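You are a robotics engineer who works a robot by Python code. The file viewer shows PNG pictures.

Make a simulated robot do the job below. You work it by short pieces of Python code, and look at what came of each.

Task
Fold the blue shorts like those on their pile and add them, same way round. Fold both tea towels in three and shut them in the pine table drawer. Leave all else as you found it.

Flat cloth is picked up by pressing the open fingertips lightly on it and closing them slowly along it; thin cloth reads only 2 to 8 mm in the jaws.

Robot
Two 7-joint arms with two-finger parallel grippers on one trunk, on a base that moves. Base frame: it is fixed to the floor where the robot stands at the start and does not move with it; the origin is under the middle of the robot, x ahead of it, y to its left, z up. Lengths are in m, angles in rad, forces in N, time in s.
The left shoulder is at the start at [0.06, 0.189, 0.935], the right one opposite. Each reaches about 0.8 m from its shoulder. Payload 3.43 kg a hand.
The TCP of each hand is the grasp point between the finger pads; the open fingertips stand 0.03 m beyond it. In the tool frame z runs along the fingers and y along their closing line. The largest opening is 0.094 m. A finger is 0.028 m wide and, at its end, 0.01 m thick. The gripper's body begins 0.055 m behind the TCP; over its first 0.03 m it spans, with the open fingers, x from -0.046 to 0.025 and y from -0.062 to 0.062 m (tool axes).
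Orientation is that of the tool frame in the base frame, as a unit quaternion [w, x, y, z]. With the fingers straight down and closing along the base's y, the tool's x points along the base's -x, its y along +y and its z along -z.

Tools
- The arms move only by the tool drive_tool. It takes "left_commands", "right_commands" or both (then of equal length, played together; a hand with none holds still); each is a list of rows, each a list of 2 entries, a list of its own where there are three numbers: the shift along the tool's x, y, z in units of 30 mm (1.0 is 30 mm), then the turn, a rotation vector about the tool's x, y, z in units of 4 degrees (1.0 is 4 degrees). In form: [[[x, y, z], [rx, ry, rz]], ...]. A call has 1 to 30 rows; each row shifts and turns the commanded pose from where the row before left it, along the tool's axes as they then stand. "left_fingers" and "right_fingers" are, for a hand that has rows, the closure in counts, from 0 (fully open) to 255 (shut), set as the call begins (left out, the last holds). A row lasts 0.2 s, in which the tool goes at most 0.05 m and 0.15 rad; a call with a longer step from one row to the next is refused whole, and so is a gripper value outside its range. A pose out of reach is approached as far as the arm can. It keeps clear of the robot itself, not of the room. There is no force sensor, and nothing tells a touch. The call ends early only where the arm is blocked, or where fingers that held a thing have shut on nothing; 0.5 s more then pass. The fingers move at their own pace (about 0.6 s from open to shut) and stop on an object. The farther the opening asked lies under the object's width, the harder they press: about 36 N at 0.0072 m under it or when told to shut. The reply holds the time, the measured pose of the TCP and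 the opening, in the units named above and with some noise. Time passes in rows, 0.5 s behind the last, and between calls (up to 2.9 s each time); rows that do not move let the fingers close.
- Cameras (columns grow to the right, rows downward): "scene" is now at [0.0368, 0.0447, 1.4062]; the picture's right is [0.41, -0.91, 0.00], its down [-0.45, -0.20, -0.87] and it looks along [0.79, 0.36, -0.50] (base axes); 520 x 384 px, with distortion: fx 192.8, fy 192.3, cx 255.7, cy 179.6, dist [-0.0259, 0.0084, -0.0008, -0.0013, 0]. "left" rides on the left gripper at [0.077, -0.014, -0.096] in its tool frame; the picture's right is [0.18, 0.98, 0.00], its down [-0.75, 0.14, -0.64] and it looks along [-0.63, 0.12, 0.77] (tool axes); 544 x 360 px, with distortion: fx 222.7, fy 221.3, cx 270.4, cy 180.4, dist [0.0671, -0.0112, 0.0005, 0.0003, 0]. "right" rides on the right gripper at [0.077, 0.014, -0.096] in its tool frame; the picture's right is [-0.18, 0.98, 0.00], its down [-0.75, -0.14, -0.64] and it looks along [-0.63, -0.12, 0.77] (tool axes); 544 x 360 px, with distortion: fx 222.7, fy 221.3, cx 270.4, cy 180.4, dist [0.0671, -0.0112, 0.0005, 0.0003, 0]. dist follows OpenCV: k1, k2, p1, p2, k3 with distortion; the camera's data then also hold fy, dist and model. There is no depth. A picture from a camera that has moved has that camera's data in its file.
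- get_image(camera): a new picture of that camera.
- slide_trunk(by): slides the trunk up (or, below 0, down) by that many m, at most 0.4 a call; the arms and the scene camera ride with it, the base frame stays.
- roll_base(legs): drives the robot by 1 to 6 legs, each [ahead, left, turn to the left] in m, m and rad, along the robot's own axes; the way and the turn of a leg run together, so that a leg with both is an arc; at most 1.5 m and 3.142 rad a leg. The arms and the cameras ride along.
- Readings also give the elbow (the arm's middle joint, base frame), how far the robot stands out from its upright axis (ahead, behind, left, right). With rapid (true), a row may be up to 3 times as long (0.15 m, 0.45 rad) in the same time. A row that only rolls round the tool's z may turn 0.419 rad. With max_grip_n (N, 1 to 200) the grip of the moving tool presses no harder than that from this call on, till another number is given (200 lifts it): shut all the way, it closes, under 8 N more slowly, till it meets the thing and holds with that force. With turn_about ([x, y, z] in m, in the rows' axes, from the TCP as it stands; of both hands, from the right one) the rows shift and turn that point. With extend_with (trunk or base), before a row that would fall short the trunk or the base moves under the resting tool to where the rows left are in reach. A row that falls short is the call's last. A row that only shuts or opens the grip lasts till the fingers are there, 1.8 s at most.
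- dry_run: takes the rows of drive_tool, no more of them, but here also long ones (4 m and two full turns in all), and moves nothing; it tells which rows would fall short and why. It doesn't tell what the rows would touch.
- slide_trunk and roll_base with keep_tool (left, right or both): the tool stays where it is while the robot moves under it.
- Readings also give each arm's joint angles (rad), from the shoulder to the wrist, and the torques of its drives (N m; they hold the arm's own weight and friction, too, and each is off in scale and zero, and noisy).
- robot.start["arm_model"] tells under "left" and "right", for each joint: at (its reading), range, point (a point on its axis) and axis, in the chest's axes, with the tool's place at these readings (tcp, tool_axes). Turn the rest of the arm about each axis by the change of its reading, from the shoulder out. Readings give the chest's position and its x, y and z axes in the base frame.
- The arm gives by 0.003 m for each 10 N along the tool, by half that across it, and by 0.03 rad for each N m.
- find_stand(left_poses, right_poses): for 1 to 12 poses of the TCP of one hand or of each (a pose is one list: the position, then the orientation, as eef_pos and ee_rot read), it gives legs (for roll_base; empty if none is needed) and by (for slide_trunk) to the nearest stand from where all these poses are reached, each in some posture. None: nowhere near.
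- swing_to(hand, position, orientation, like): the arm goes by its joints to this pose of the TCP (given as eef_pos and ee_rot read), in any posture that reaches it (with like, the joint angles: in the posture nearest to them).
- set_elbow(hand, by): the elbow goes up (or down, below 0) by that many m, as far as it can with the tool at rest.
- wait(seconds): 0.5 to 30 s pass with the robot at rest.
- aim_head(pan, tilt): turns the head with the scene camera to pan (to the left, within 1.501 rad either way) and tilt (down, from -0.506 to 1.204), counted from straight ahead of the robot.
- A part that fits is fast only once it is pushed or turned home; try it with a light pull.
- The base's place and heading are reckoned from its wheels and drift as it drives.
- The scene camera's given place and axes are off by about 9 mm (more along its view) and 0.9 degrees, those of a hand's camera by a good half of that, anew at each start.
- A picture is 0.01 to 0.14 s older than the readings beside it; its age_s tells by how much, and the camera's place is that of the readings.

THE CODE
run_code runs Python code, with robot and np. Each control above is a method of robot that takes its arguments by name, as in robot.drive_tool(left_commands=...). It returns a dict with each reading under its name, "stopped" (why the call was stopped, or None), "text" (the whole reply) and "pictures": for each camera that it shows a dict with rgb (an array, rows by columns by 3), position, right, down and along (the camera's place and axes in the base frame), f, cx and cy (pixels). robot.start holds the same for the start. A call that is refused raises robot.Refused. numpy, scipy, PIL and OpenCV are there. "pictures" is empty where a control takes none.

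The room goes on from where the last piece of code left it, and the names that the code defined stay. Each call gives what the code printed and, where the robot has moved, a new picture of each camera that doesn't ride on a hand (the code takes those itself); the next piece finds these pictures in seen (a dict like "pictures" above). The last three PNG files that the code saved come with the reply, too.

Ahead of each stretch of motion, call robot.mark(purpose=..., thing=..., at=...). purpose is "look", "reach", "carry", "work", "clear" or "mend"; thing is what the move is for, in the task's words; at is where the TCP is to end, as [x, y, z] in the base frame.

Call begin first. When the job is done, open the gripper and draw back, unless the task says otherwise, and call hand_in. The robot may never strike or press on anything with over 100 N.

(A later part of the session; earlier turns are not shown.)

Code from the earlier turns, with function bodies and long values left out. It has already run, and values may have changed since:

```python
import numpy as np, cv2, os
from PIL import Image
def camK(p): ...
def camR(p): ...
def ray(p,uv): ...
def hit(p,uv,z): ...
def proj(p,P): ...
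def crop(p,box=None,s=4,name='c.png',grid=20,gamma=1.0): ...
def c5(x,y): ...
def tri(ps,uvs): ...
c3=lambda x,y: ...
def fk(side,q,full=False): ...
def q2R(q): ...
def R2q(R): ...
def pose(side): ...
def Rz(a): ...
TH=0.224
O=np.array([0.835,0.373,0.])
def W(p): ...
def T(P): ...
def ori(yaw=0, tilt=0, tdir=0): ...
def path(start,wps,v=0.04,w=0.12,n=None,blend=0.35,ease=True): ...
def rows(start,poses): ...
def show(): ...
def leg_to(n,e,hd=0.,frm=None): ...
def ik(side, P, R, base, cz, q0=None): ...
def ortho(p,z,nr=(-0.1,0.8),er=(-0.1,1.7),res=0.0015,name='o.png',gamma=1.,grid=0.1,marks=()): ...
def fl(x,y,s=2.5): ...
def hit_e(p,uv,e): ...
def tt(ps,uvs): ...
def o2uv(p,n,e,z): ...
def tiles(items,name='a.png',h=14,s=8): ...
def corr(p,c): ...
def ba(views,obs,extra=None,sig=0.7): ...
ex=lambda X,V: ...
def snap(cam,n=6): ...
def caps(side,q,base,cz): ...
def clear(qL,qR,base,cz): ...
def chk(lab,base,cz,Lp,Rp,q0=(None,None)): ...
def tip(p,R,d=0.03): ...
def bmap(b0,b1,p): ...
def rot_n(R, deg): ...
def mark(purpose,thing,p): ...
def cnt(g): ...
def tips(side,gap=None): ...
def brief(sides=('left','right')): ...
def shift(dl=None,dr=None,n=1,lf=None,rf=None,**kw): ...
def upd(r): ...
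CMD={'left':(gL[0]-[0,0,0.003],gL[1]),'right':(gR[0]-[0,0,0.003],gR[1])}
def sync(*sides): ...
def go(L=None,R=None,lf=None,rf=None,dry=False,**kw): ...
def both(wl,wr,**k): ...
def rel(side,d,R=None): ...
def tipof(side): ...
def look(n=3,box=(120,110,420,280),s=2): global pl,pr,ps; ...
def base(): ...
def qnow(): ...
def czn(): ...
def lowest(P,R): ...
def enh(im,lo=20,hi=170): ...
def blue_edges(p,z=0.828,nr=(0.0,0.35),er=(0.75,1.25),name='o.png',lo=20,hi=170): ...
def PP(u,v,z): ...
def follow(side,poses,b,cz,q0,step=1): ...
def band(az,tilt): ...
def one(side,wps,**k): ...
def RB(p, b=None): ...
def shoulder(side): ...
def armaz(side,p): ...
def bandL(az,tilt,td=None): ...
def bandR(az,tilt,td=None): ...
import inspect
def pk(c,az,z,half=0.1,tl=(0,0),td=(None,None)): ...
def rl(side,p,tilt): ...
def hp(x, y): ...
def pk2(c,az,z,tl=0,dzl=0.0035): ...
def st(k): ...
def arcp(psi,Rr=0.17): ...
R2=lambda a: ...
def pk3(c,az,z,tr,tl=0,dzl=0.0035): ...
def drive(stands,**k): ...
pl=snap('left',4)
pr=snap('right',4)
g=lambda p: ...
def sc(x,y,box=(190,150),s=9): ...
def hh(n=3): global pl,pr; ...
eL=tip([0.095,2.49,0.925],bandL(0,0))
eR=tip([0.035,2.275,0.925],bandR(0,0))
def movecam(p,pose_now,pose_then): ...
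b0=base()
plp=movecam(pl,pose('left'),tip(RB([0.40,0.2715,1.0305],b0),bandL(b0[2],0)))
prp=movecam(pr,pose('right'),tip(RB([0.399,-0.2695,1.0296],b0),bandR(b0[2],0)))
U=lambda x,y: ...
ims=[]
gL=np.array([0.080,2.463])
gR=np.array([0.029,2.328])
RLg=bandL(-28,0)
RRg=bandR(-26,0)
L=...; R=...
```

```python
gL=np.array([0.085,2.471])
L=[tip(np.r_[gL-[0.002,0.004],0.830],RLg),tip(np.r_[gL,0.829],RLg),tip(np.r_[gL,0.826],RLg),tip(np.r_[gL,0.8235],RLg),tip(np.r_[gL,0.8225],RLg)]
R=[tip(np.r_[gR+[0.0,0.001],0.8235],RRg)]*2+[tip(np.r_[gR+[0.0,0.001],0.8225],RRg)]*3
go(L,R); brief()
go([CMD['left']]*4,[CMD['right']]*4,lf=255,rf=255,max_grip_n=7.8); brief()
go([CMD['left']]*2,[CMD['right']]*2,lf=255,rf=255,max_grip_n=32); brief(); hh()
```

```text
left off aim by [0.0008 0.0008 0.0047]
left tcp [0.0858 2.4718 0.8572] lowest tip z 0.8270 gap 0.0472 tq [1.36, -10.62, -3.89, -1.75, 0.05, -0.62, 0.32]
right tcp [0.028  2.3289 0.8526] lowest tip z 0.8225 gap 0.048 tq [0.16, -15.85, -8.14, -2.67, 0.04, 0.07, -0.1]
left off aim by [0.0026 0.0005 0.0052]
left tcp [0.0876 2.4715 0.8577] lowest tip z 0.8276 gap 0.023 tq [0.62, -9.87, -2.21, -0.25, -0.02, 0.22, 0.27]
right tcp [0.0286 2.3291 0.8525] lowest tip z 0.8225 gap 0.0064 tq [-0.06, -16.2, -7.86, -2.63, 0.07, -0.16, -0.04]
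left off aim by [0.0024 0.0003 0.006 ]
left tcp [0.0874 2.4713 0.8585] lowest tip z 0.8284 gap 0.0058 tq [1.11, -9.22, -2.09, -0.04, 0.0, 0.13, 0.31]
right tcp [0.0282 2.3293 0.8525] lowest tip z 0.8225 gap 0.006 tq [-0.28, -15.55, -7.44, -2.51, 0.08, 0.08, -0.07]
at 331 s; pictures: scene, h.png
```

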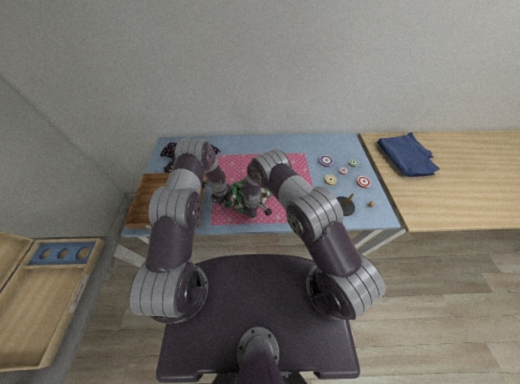

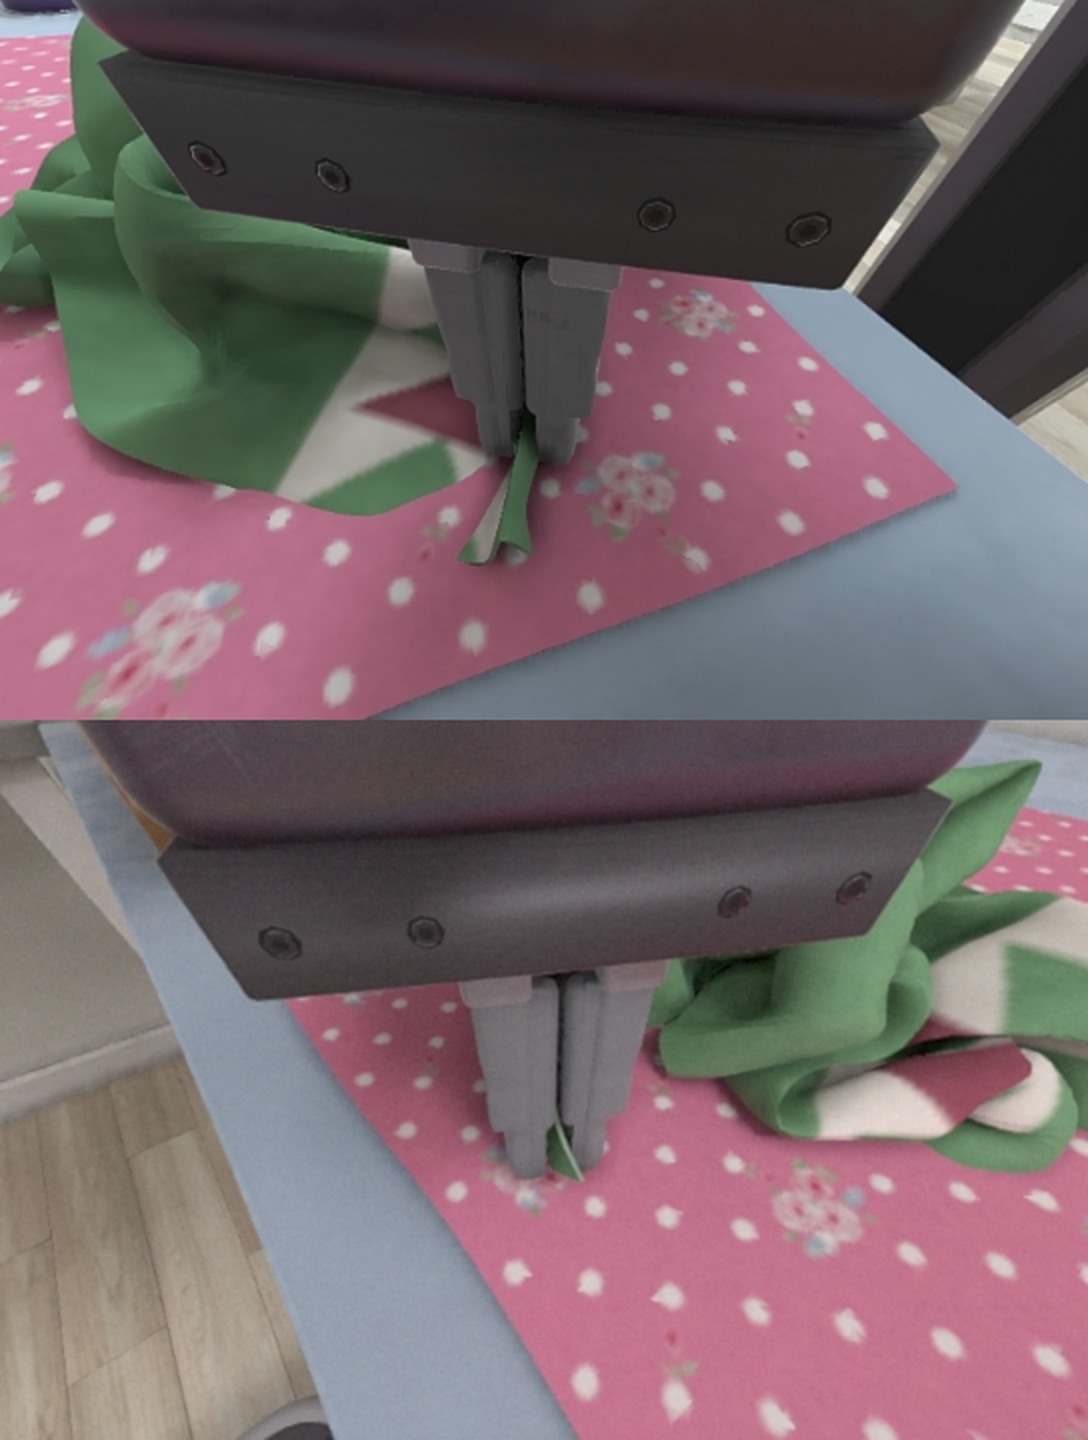

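```python
w=[(tip([0.085,2.47,0.86],RLg),tip([0.032,2.325,0.857],RRg)),(tip([0.085,2.465,0.95],bandL(-14,0)),tip([0.06,2.28,0.947],bandR(-13,0))),(tip([0.075,2.46,1.08],bandL(0,0)),tip([0.075,2.22,1.077],bandR(0,0)))]
L,R=both([a[0] for a in w],[a[1] for a in w],v=0.03,w=0.1)
assert go(L,R,dry=True)
mark('carry','tea towel',R[-1][0])
go(L,R); brief(); hh(); ps=snap('scene',6); crop(ps,(170,110,350,270),7,'a.png',gamma=0.8)
```

```text
left tcp [0.0751 2.4597 1.111 ] lowest tip z 1.0810 gap 0.0024 tq [2.41, -12.18, -6.87, -3.95, -0.38, -0.09, 0.25]
right tcp [0.075  2.2203 1.1067] lowest tip z 1.0767 gap 0.006 tq [0.86, -14.03, -9.12, -4.62, -0.43, 0.16, -0.09]
at 335 s; pictures: scene, h.png, a.png
```

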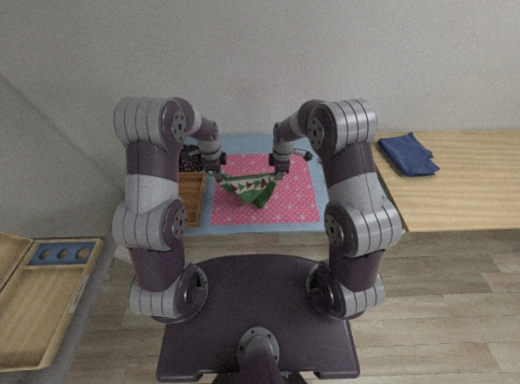

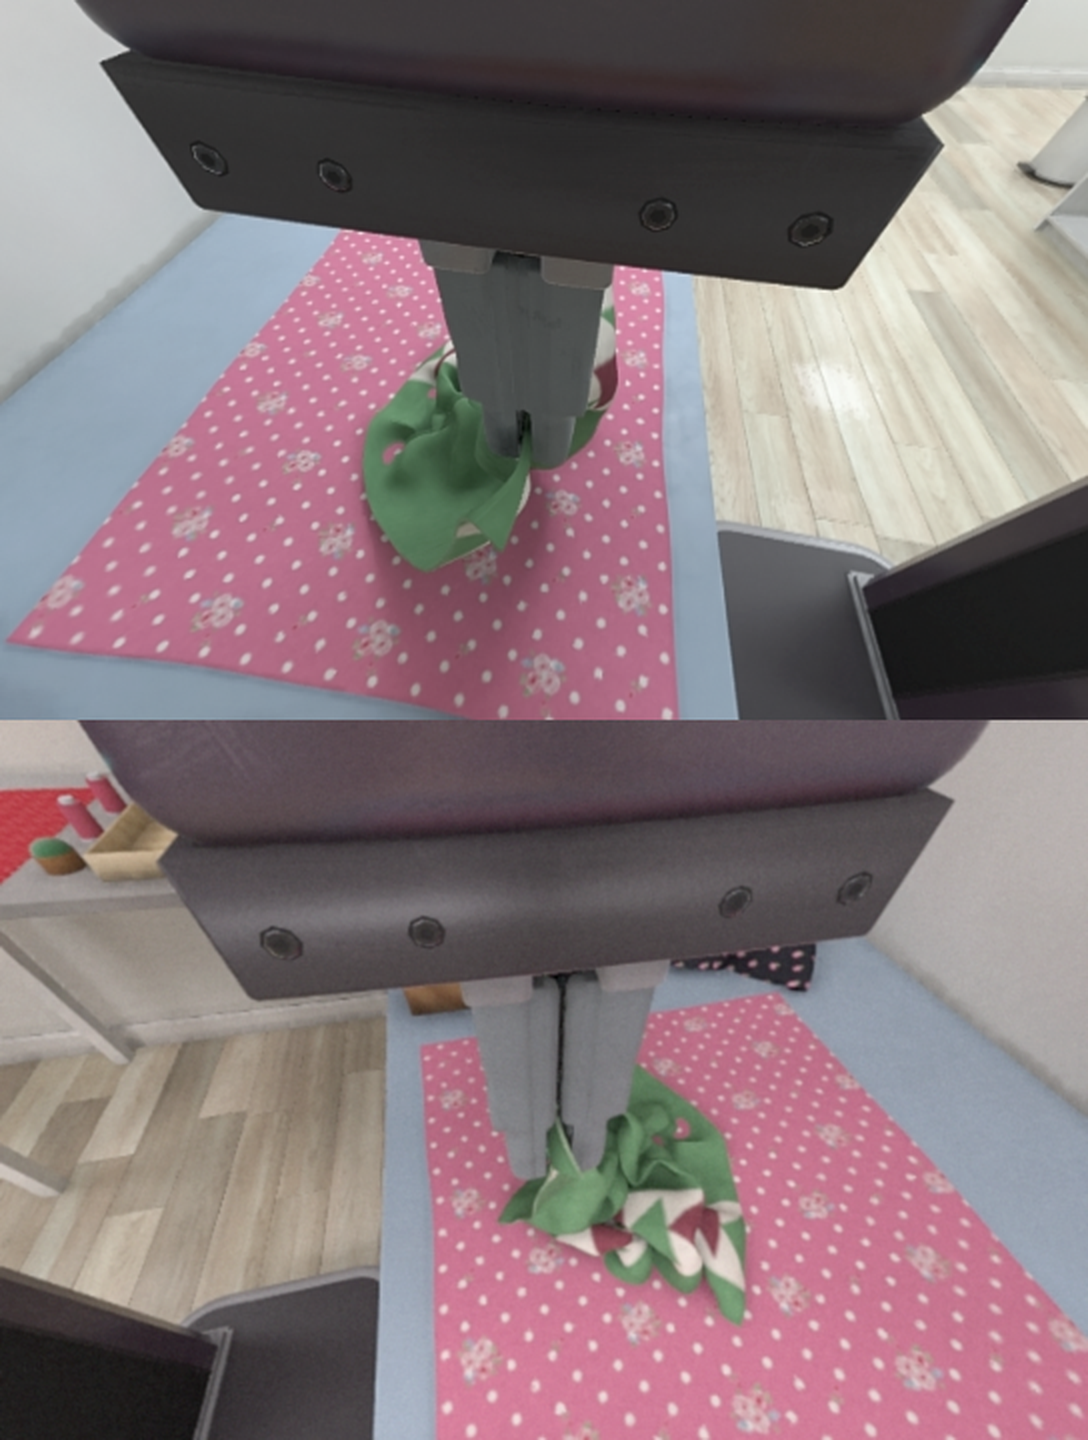

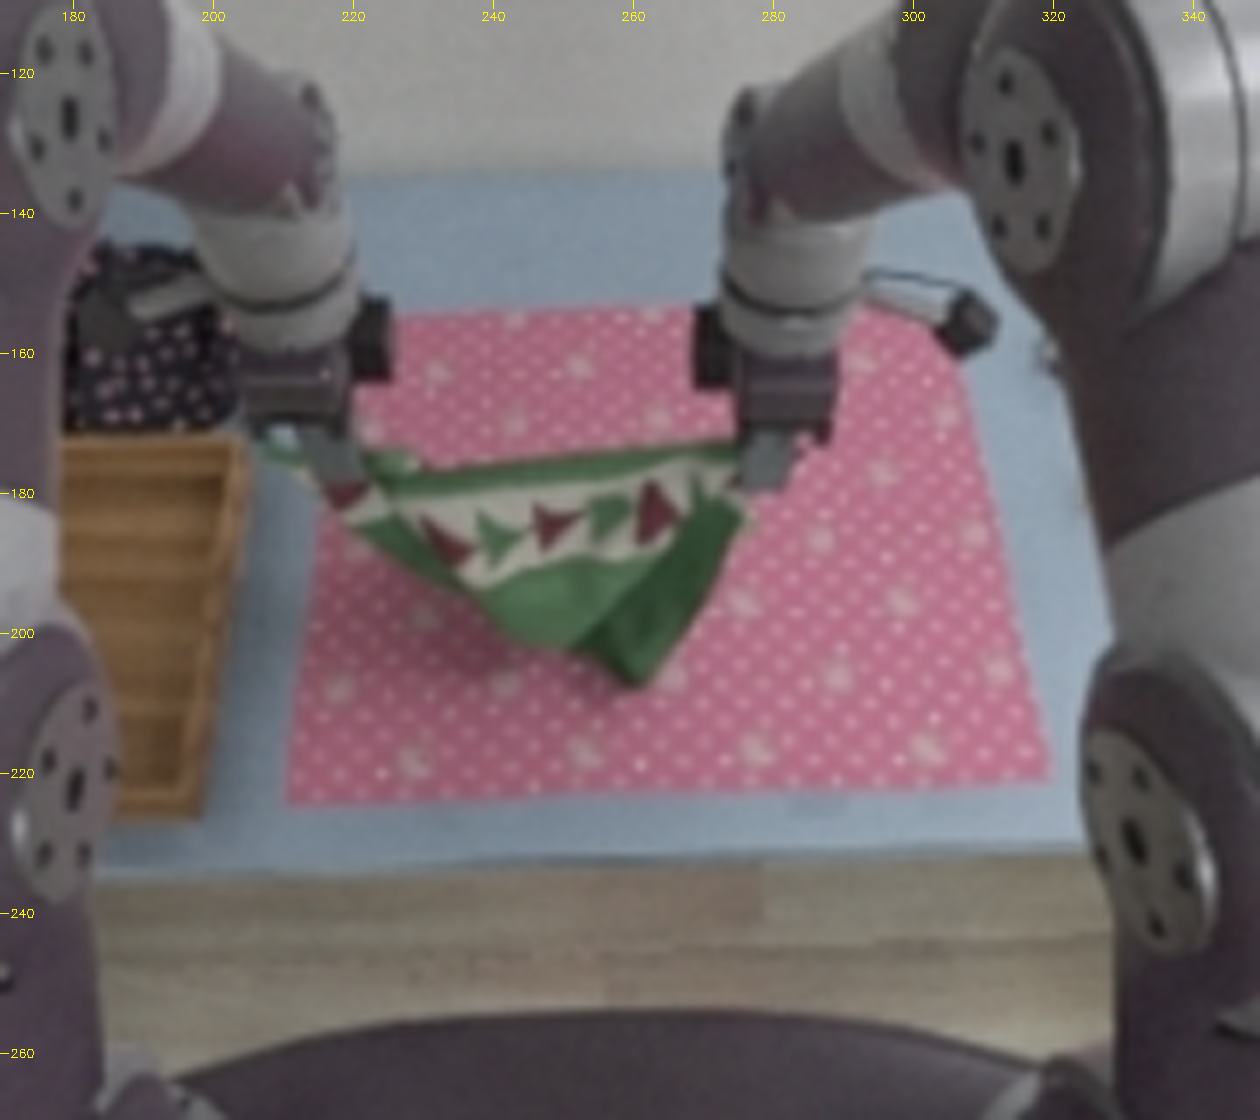

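```python
mark('carry','tea towel',W([-0.18,0.70,1.107]))
drive([(-0.66,2.25,0),(-0.66,1.2,0),(-0.65,0.77,0)]); brief()
hh(); ps=snap('scene',6); crop(ps,(170,110,350,270),7,'a.png',gamma=0.8)
```

```text
[[-0.27, -0.05, -0.02], [-0.0, -1.05, 0.0], [0.01, -0.43, 0.0]] [-0.654  0.751 -0.115]
left tcp [-0.1816  0.9007  1.1108] lowest tip z 1.0807 gap 0.0024 tq [1.63, -12.61, -7.02, -4.15, -0.39, -0.13, 0.23]
right tcp [-0.1872  0.661   1.1067] lowest tip z 1.0766 gap 0.006 tq [1.9, -14.13, -9.13, -4.48, -0.43, 0.08, -0.03]
at 349 s; pictures: scene, h.png, a.png
```

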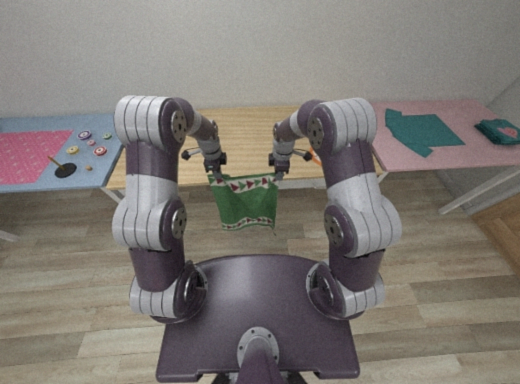

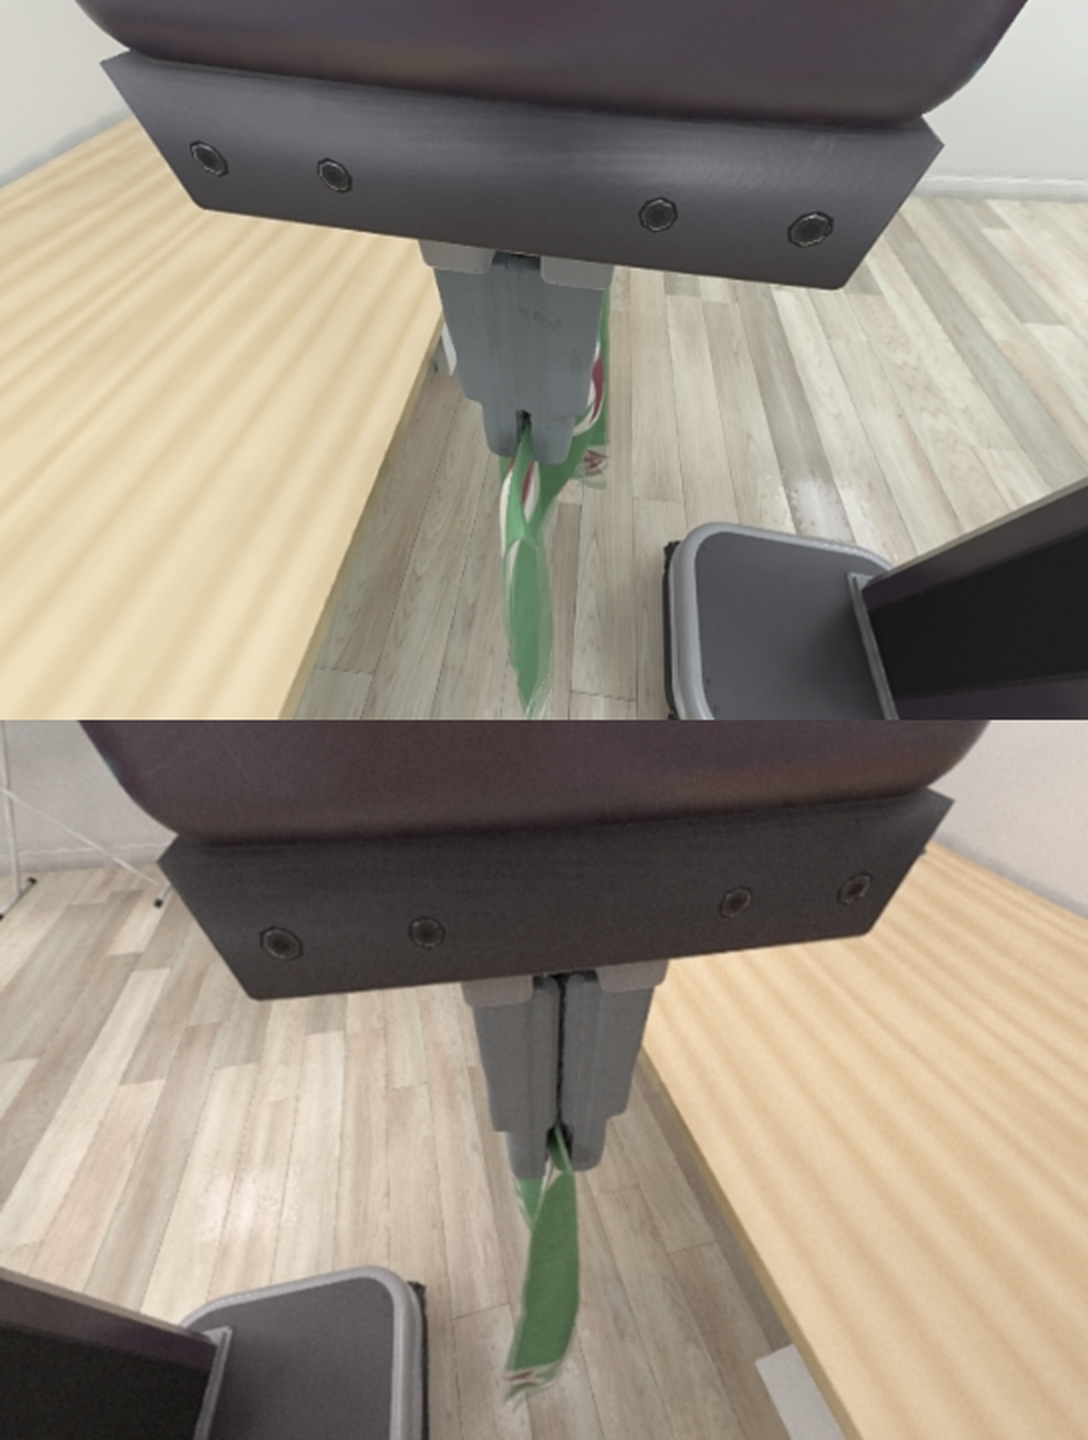

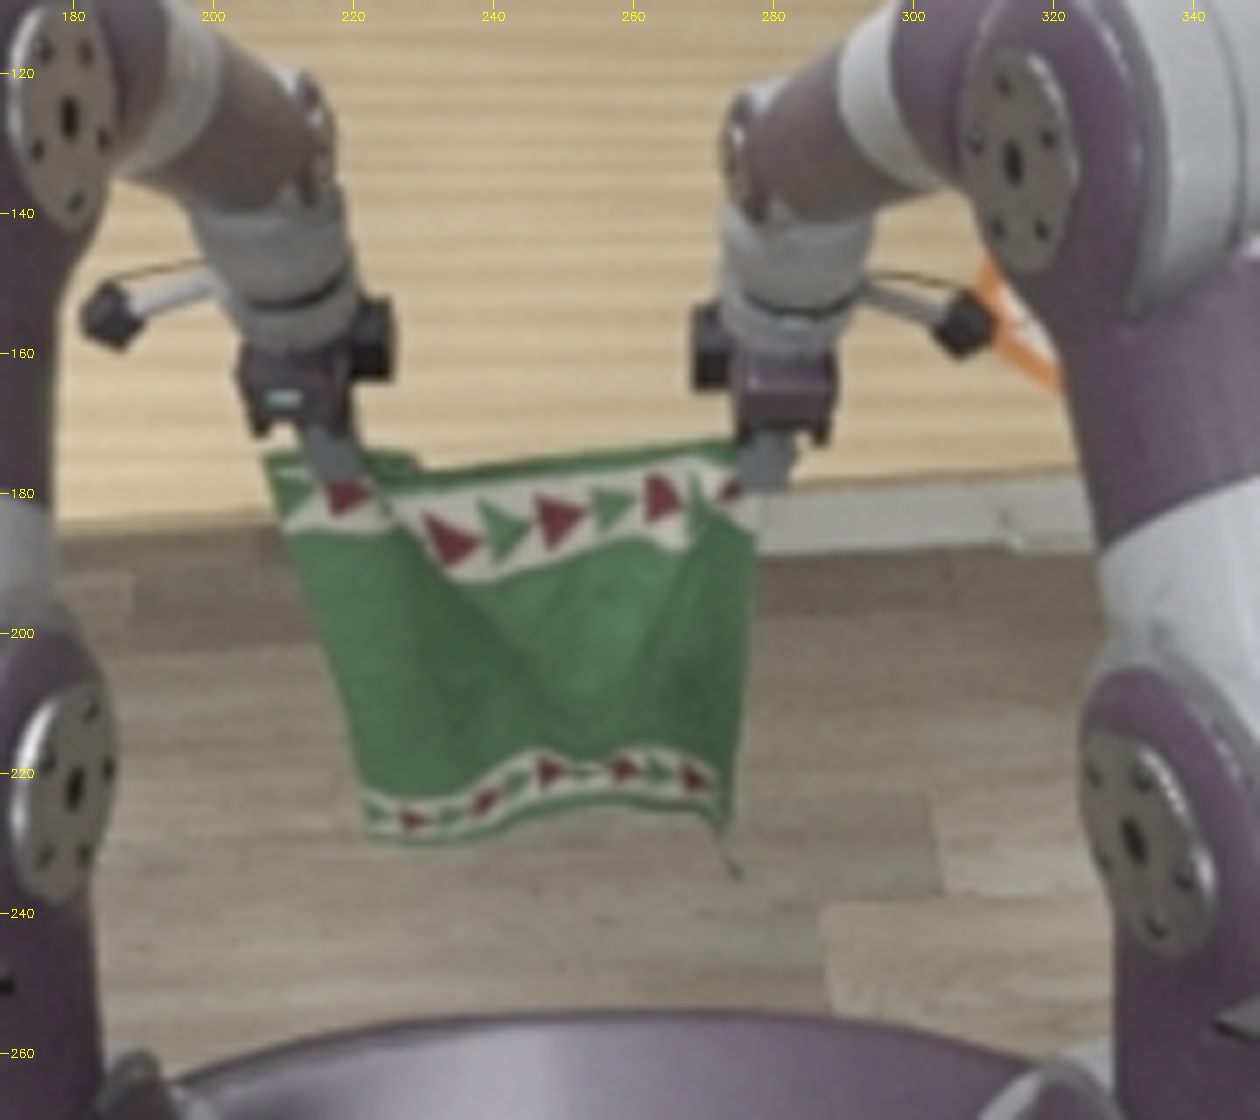

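```python
def ray(p,uv):
    a=T(hit(p,uv,0.0)[0]); o=T(np.array(p['position'])); return o,(a-o)/np.linalg.norm(a-o)
def onN(p,uv,n):
    o,d=ray(p,uv); return o+d*(n-o[0])/d[0]
s7=lambda x,y:sc(x,y,(170,110),7)
for nm,xy,n in (('m4 base',(428,540),-0.205),('m6 base',(538,520),-0.2),('m8 base',(647,497),-0.195),('TL',(263,455),-0.18),('BL',(365,835),-0.185),('b m2',(402,820),-0.185),('b m6',(540,772),-0.17),('b m10',(683,778),-0.17),('BR',(740,880),-0.23),('Bmid',(600,803),-0.16)):
    print(nm,onN(ps,s7(*xy),n).round(3))
print('BR tri',tt([ps,pr],[s7(740,880),U(512,1400)]))
ps1=snap('scene',1); crop(ps1,(190,160,300,245),11,'a.png',gamma=0.8)
ortho(ps,0.821,(-0.2,0.75),(-0.2,1.7),0.0015,'o.png',0.8,0.1);
```

```text
Traceback (most recent call last):
  File "code115", line 2, in ray
    a=T(hit(p,uv,0.0)[0]); o=T(np.array(p['position'])); return o,(a-o)/np.linalg.norm(a-o)
        ~~~^^^^^^^^^^
  File "code2", line 14, in hit
    v=ray(p,uv); o=np.array(p['position']); t=(z-o[2])/v[:,2]
  File "code115", line 2, in ray
    a=T(hit(p,uv,0.0)[0]); o=T(np.array(p['position'])); return o,(a-o)/np.linalg.norm(a-o)
        ~~~^^^^^^^^^^
  File "code2", line 14, in hit
    v=ray(p,uv); o=np.array(p['position']); t=(z-o[2])/v[:,2]
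RecursionError: maximum recursion depth exceeded
at 349 s; pictures: none, as the robot has not moved
```

```python
def ray(p,uv):
    K,d=camK(p); uv=np.atleast_2d(np.array(uv,float))
    n=cv2.undistortPointsIter(uv.reshape(-1,1,2),K,d,None,None,(3,50,1e-9)).reshape(-1,2)
    v=np.c_[n,np.ones(len(n))]@camR(p).T
    return v/np.linalg.norm(v,axis=1,keepdims=True)
def onN(p,uv,n):
    o=T(np.array(p['position'])); d=ray(p,uv)[0]@Rz(TH); return o+d*(n-o[0])/d[0]
for nm,xy,n in (('m4 base',(428,540),-0.205),('m6 base',(538,520),-0.2),('m8 base',(647,497),-0.195),('TL',(263,455),-0.18),('BL',(365,835),-0.185),('b m2',(402,820),-0.185),('b m6',(540,772),-0.17),('b m10',(683,778),-0.17),('BR',(740,880),-0.23),('Bmid',(600,803),-0.16)):
    print(nm,onN(ps,s7(*xy),n).round(3))
print('BR tri',tt([ps,pr],[s7(740,880),U(512,1400)]))
ps1=snap('scene',2); crop(ps1,(190,160,300,245),11,'a.png',gamma=0.8)
ortho(ps,0.821,(-0.2,0.75),(-0.2,1.7),0.0015,'o.png',0.8,0.1);
```

```text
m4 base [-0.205  0.85   1.044]
m6 base [-0.2    0.786  1.056]
m8 base [-0.195  0.723  1.07 ]
TL [-0.18   0.939  1.096]
BL [-0.185  0.966  0.536]
b m2 [-0.185  0.928  0.57 ]
b m6 [-0.17   0.804  0.634]
b m10 [-0.17   0.682  0.616]
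BR [-0.23   0.631  0.529]
Bmid [-0.16   0.754  0.54 ]
BR tri (array([-0.2302,  0.6378,  0.5386]), array([1.11, 3.63]))
at 349 s; pictures: a.png, o.png
```

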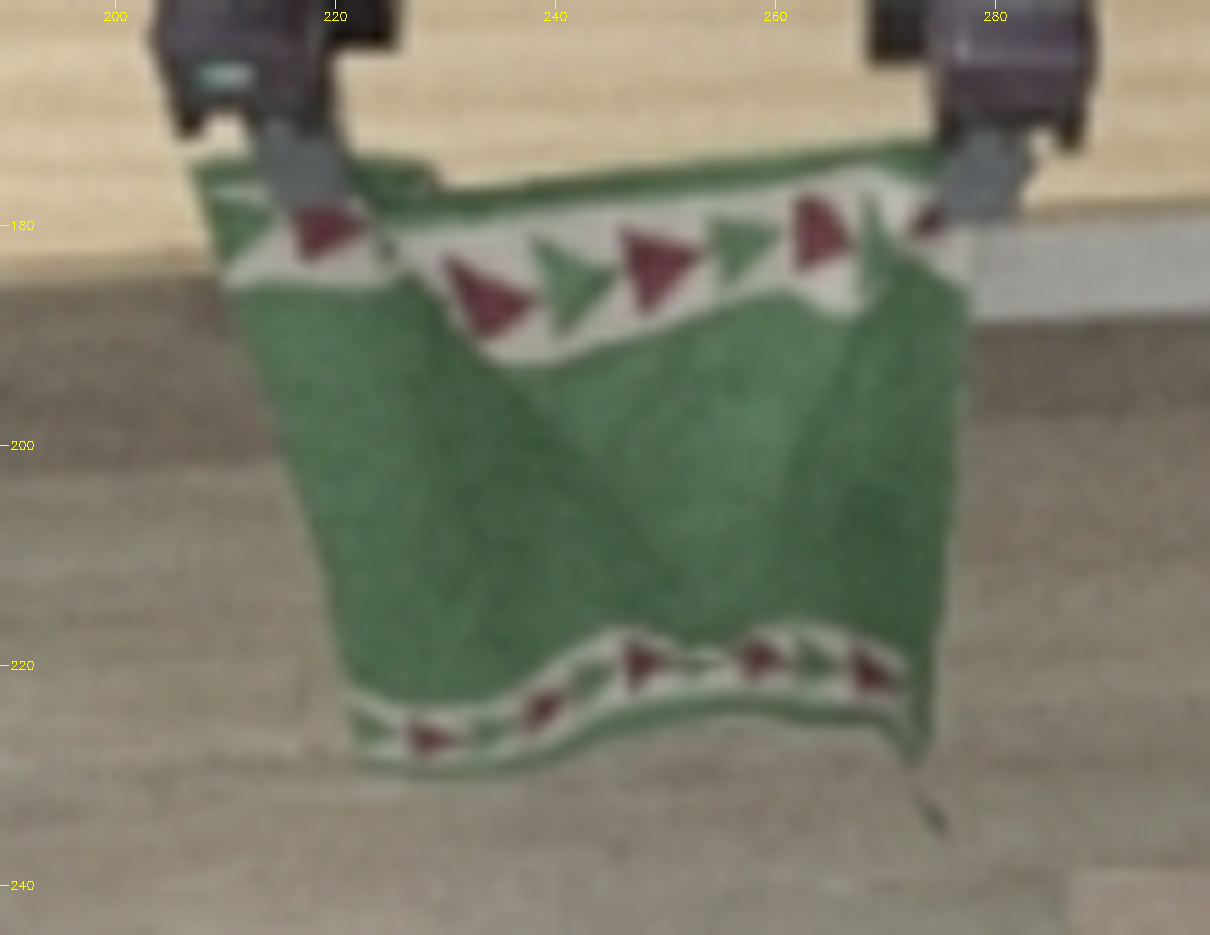

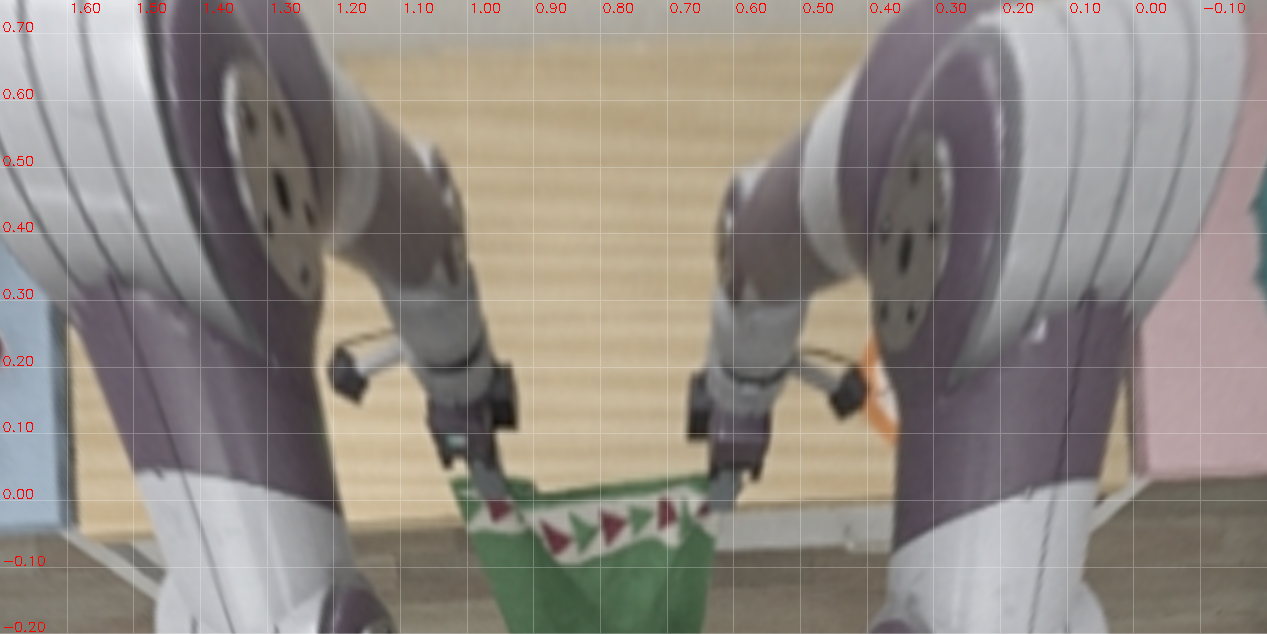

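```python
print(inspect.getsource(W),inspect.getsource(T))
def reframe(pa,pb,e_left=None,e_right=None):
    # pa,pb: two points (n,e) on the table's front edge in the present frame; afterwards that edge is n=-0.035 and the ends e=1.57 / -0.01
    global TH,O
    d=np.array(pb)-np.array(pa); ang=np.arctan2(d[1],d[0])-np.pi/2
    A=W([pa[0],pa[1],0]); ref=e_left if e_left is not None else e_right
    B=W([ref[0],ref[1],0]); TH=TH+ang; Rn=Rz(TH)
    nA=(A@Rn)[0]; eB=(B@Rn)[1]
    O=Rn@np.array([nA+0.035,eB-(1.57 if e_left is not None else -0.01),0]); print('turned',np.degrees(ang).round(2),'TH',round(TH,4),'O',O.round(3),'base',np.round(base(),3))
reframe((-0.005,0.38),(-0.054,1.58),e_left=(-0.054,1.585))
print(tipof('left'),tipof('right'))
L,R=both([tip([-0.15,0.93,0.975],bandL(0,0))],[tip([-0.15,0.62,0.9715],bandR(0,0))],v=0.02,w=0.1)
assert go(L,R,dry=True)
mark('work','tea towel',R[-1][0])
go(L,R); brief(); hh(); ps=snap('scene',4); crop(ps,(180,150,320,260),9,'a.png',gamma=0.8)
```

```text
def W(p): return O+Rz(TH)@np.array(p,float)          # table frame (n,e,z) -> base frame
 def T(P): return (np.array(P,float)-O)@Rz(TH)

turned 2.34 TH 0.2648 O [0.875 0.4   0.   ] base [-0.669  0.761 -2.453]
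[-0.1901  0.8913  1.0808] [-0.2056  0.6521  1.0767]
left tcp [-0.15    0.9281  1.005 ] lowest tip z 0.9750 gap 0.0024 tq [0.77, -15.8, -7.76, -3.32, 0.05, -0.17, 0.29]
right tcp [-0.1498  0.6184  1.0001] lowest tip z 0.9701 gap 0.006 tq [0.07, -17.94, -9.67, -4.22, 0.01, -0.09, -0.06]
at 354 s; pictures: scene, h.png, a.png
```

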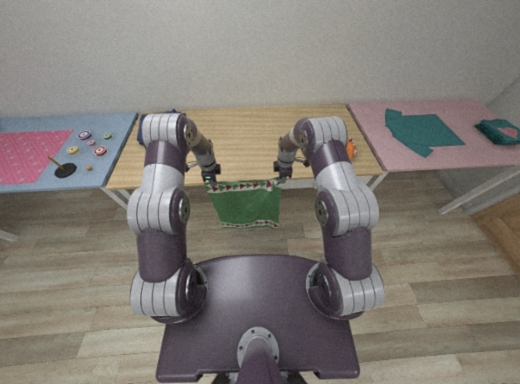

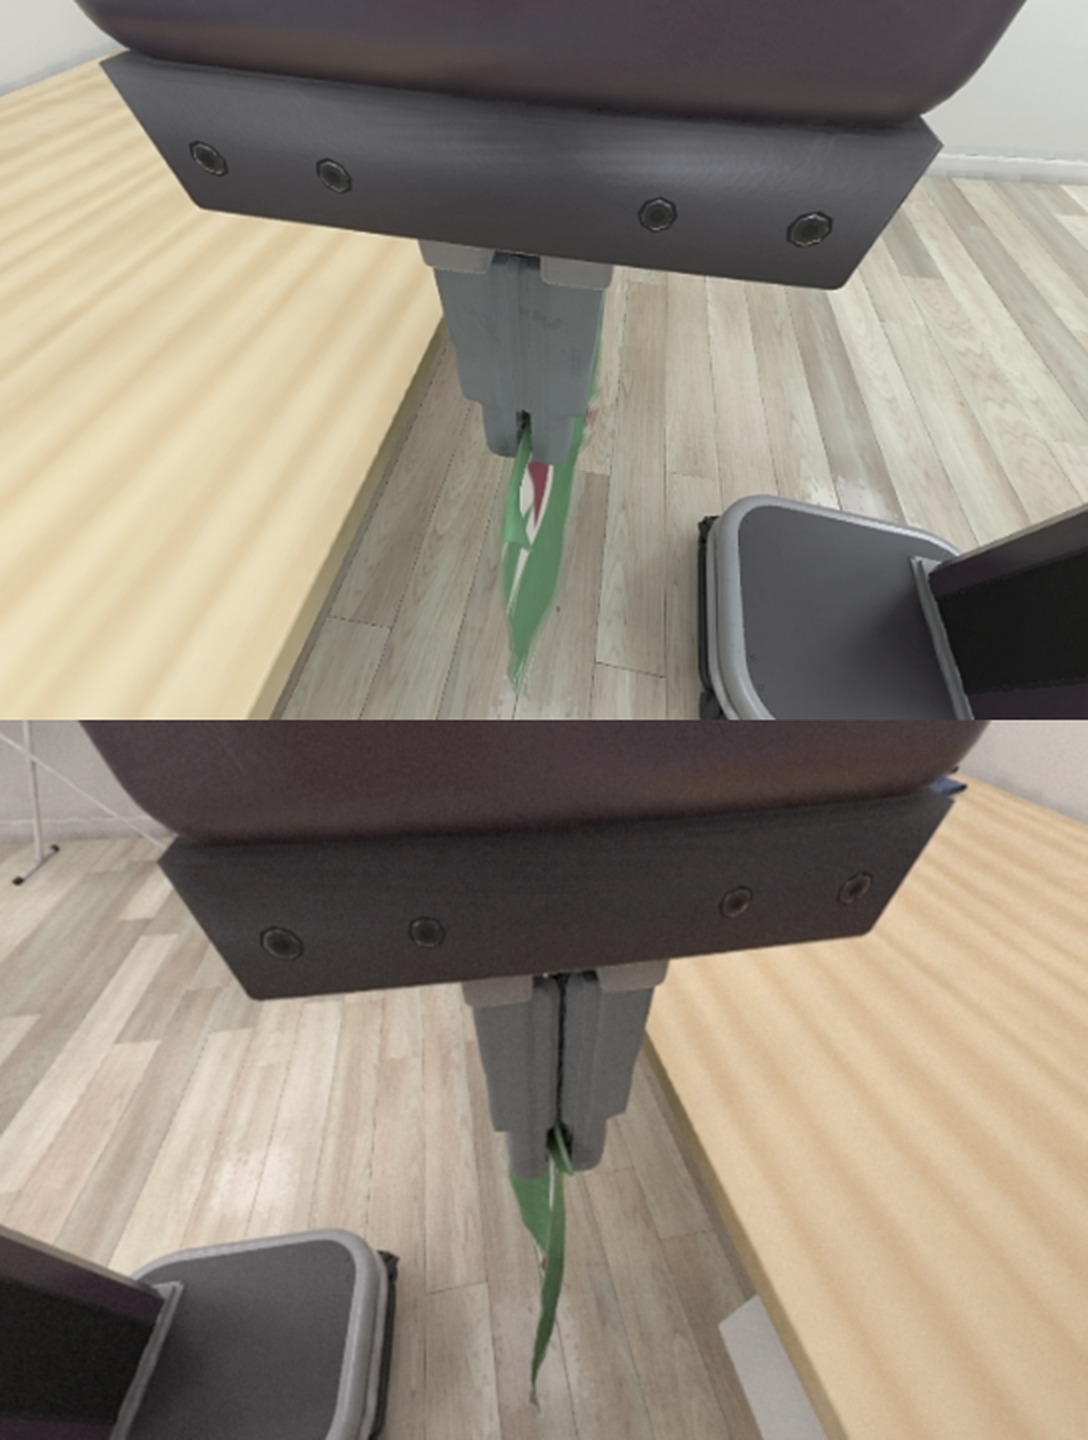

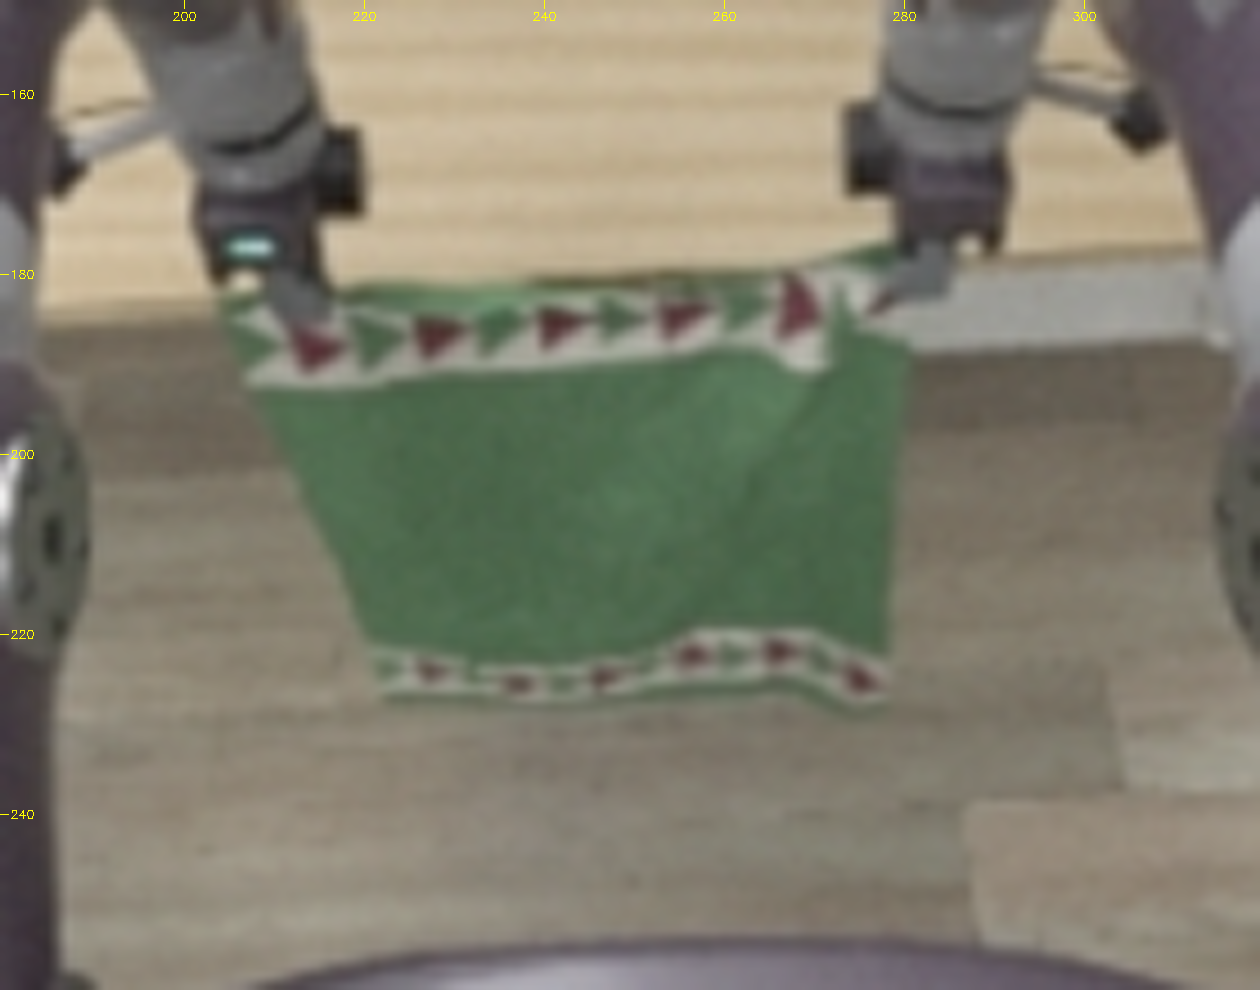

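```python
L,R=both([tip([-0.125,0.938,0.885],bandL(0,5,0))],[tip([-0.125,0.617,0.8815],bandR(0,5,0))],v=0.03,w=0.1)
assert go(L,R,dry=True)
mark('work','tea towel',W([0.33,0.617,0.91]))
go(L,R); b0=base()
drive([(-0.21,b0[1],b0[2])]); brief()
hh(); ps=snap('scene',4); crop(ps,(150,130,370,300),6,'a.png',gamma=0.8)
```

```text
[[0.46, 0.02, 0.0]] [-0.214  0.761 -2.109]
left tcp [0.3265 0.9376 0.9145] lowest tip z 0.8845 gap 0.0024 tq [2.03, -16.6, -7.17, -2.8, -0.16, -0.4, 0.31]
right tcp [0.3283 0.6185 0.9099] lowest tip z 0.8798 gap 0.006 tq [1.19, -18.85, -9.41, -3.68, -0.2, -0.28, -0.07]
at 361 s; pictures: scene, h.png, a.png
```

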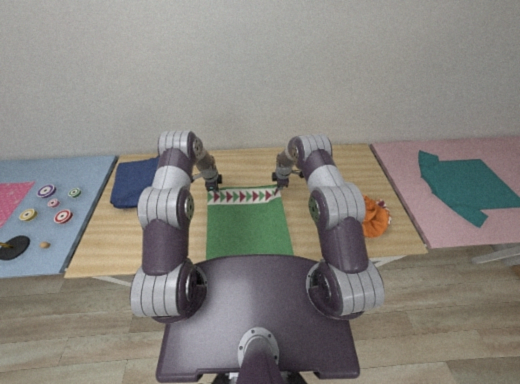

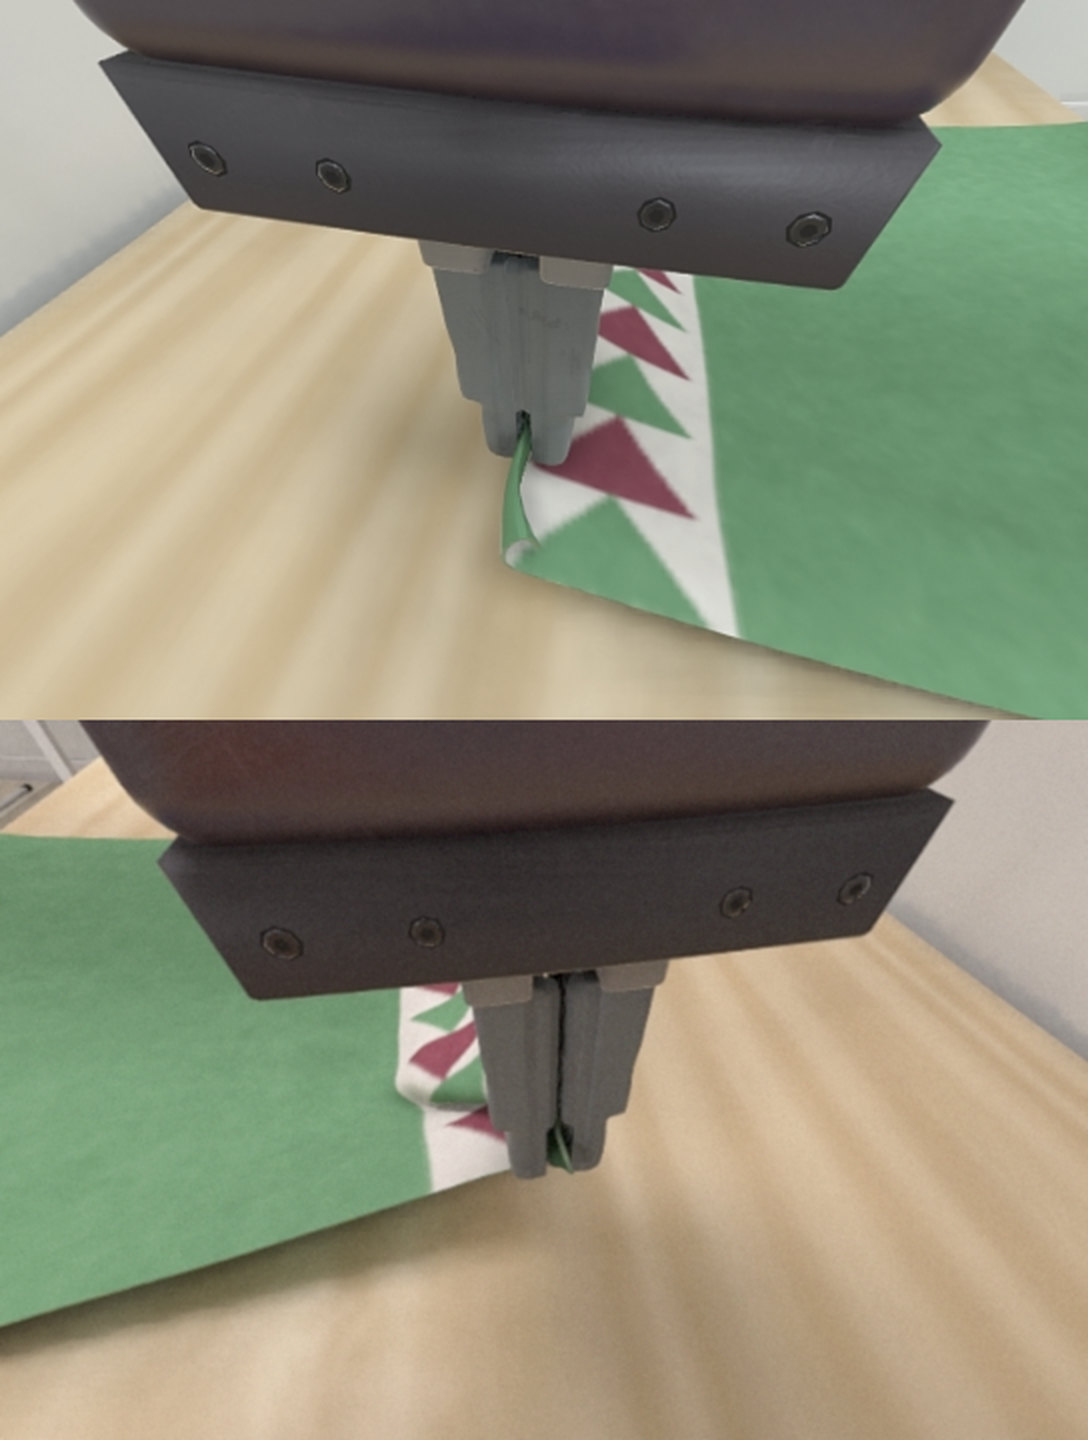

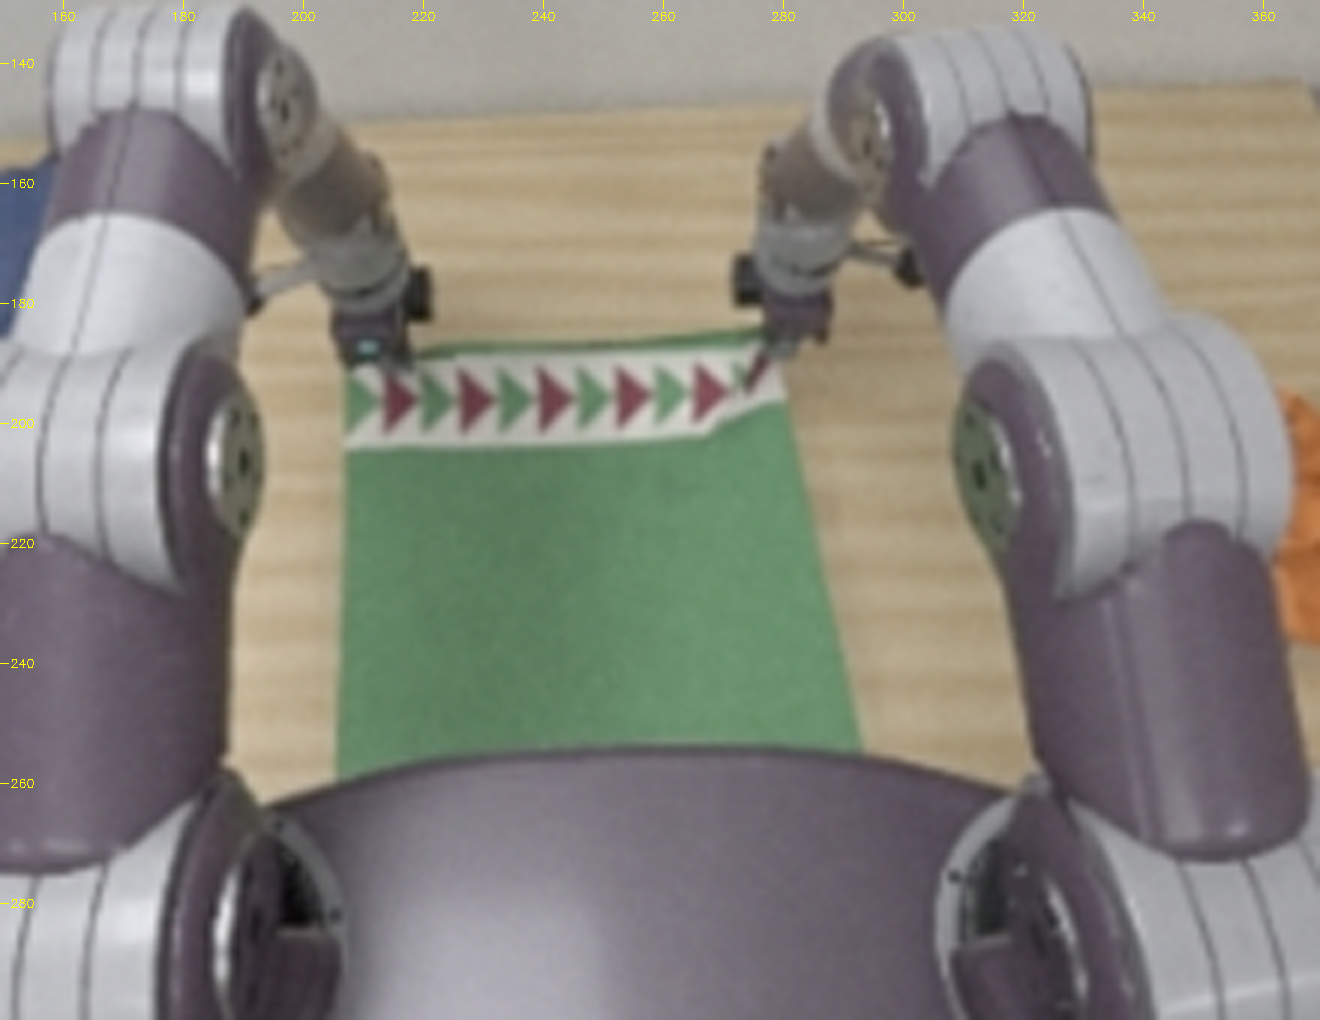

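```python
eLt,eRt=0.939,0.617
def tw(n,z,t,td=0): return tip([n,eLt,z+0.0035],bandL(0,t,td)),tip([n,eRt,z],bandR(0,t,td))
w=[tw(0.42,0.915,17),tw(0.50,0.985,32)]
L,R=both([a[0] for a in w],[a[1] for a in w],v=0.025,w=0.1)
q=qnow(); follow('left',L,base(),czn(),q[0],3); follow('right',R,base(),czn(),q[1],3)
assert go(L,R,dry=True)
mark('work','tea towel',R[-1][0])
go(L,R); brief()
hh(); ps=snap('scene',4); ortho(ps,0.822,(-0.1,0.7),(0.35,1.25),0.001,'o.png',0.8,0.05);
```

```text
0 [0.34 0.94 0.92] [ 0.02  1.09  0.16  1.38 -0.    0.4  -1.55] 0.000 0.00
3 [0.39 0.94 0.94] [ 0.02  1.13  0.12  1.27 -0.01  0.37 -1.55] 0.000 0.00
6 [0.45 0.94 0.98] [ 0.02  1.13  0.08  1.2  -0.02  0.31 -1.54] 0.000 0.00
9 [0.48 0.94 1.01] [ 0.02  1.13  0.05  1.14 -0.02  0.25 -1.54] 0.000 0.00
0 [0.34 0.62 0.91] [-0.14  1.08  0.3   1.18 -0.03  0.47 -1.45] 0.000 0.00
3 [0.4  0.62 0.94] [-0.13  1.13  0.24  1.06 -0.06  0.45 -1.43] 0.000 0.00
6 [0.45 0.62 0.98] [-0.13  1.14  0.2   0.99 -0.1   0.39 -1.39] 0.000 0.00
9 [0.48 0.62 1.01] [-0.13  1.15  0.17  0.93 -0.14  0.34 -1.36] 0.000 0.00
left tcp [0.4838 0.9375 1.0147] lowest tip z 0.9887 gap 0.0024 tq [3.06, -18.78, -9.18, -4.43, -0.06, -0.96, 0.18]
right tcp [0.4843 0.6172 1.0105] lowest tip z 0.9835 gap 0.006 tq [2.16, -20.73, -11.24, -5.46, -0.29, -0.7, -0.05]
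at 364 s; pictures: scene, h.png, o.png
```

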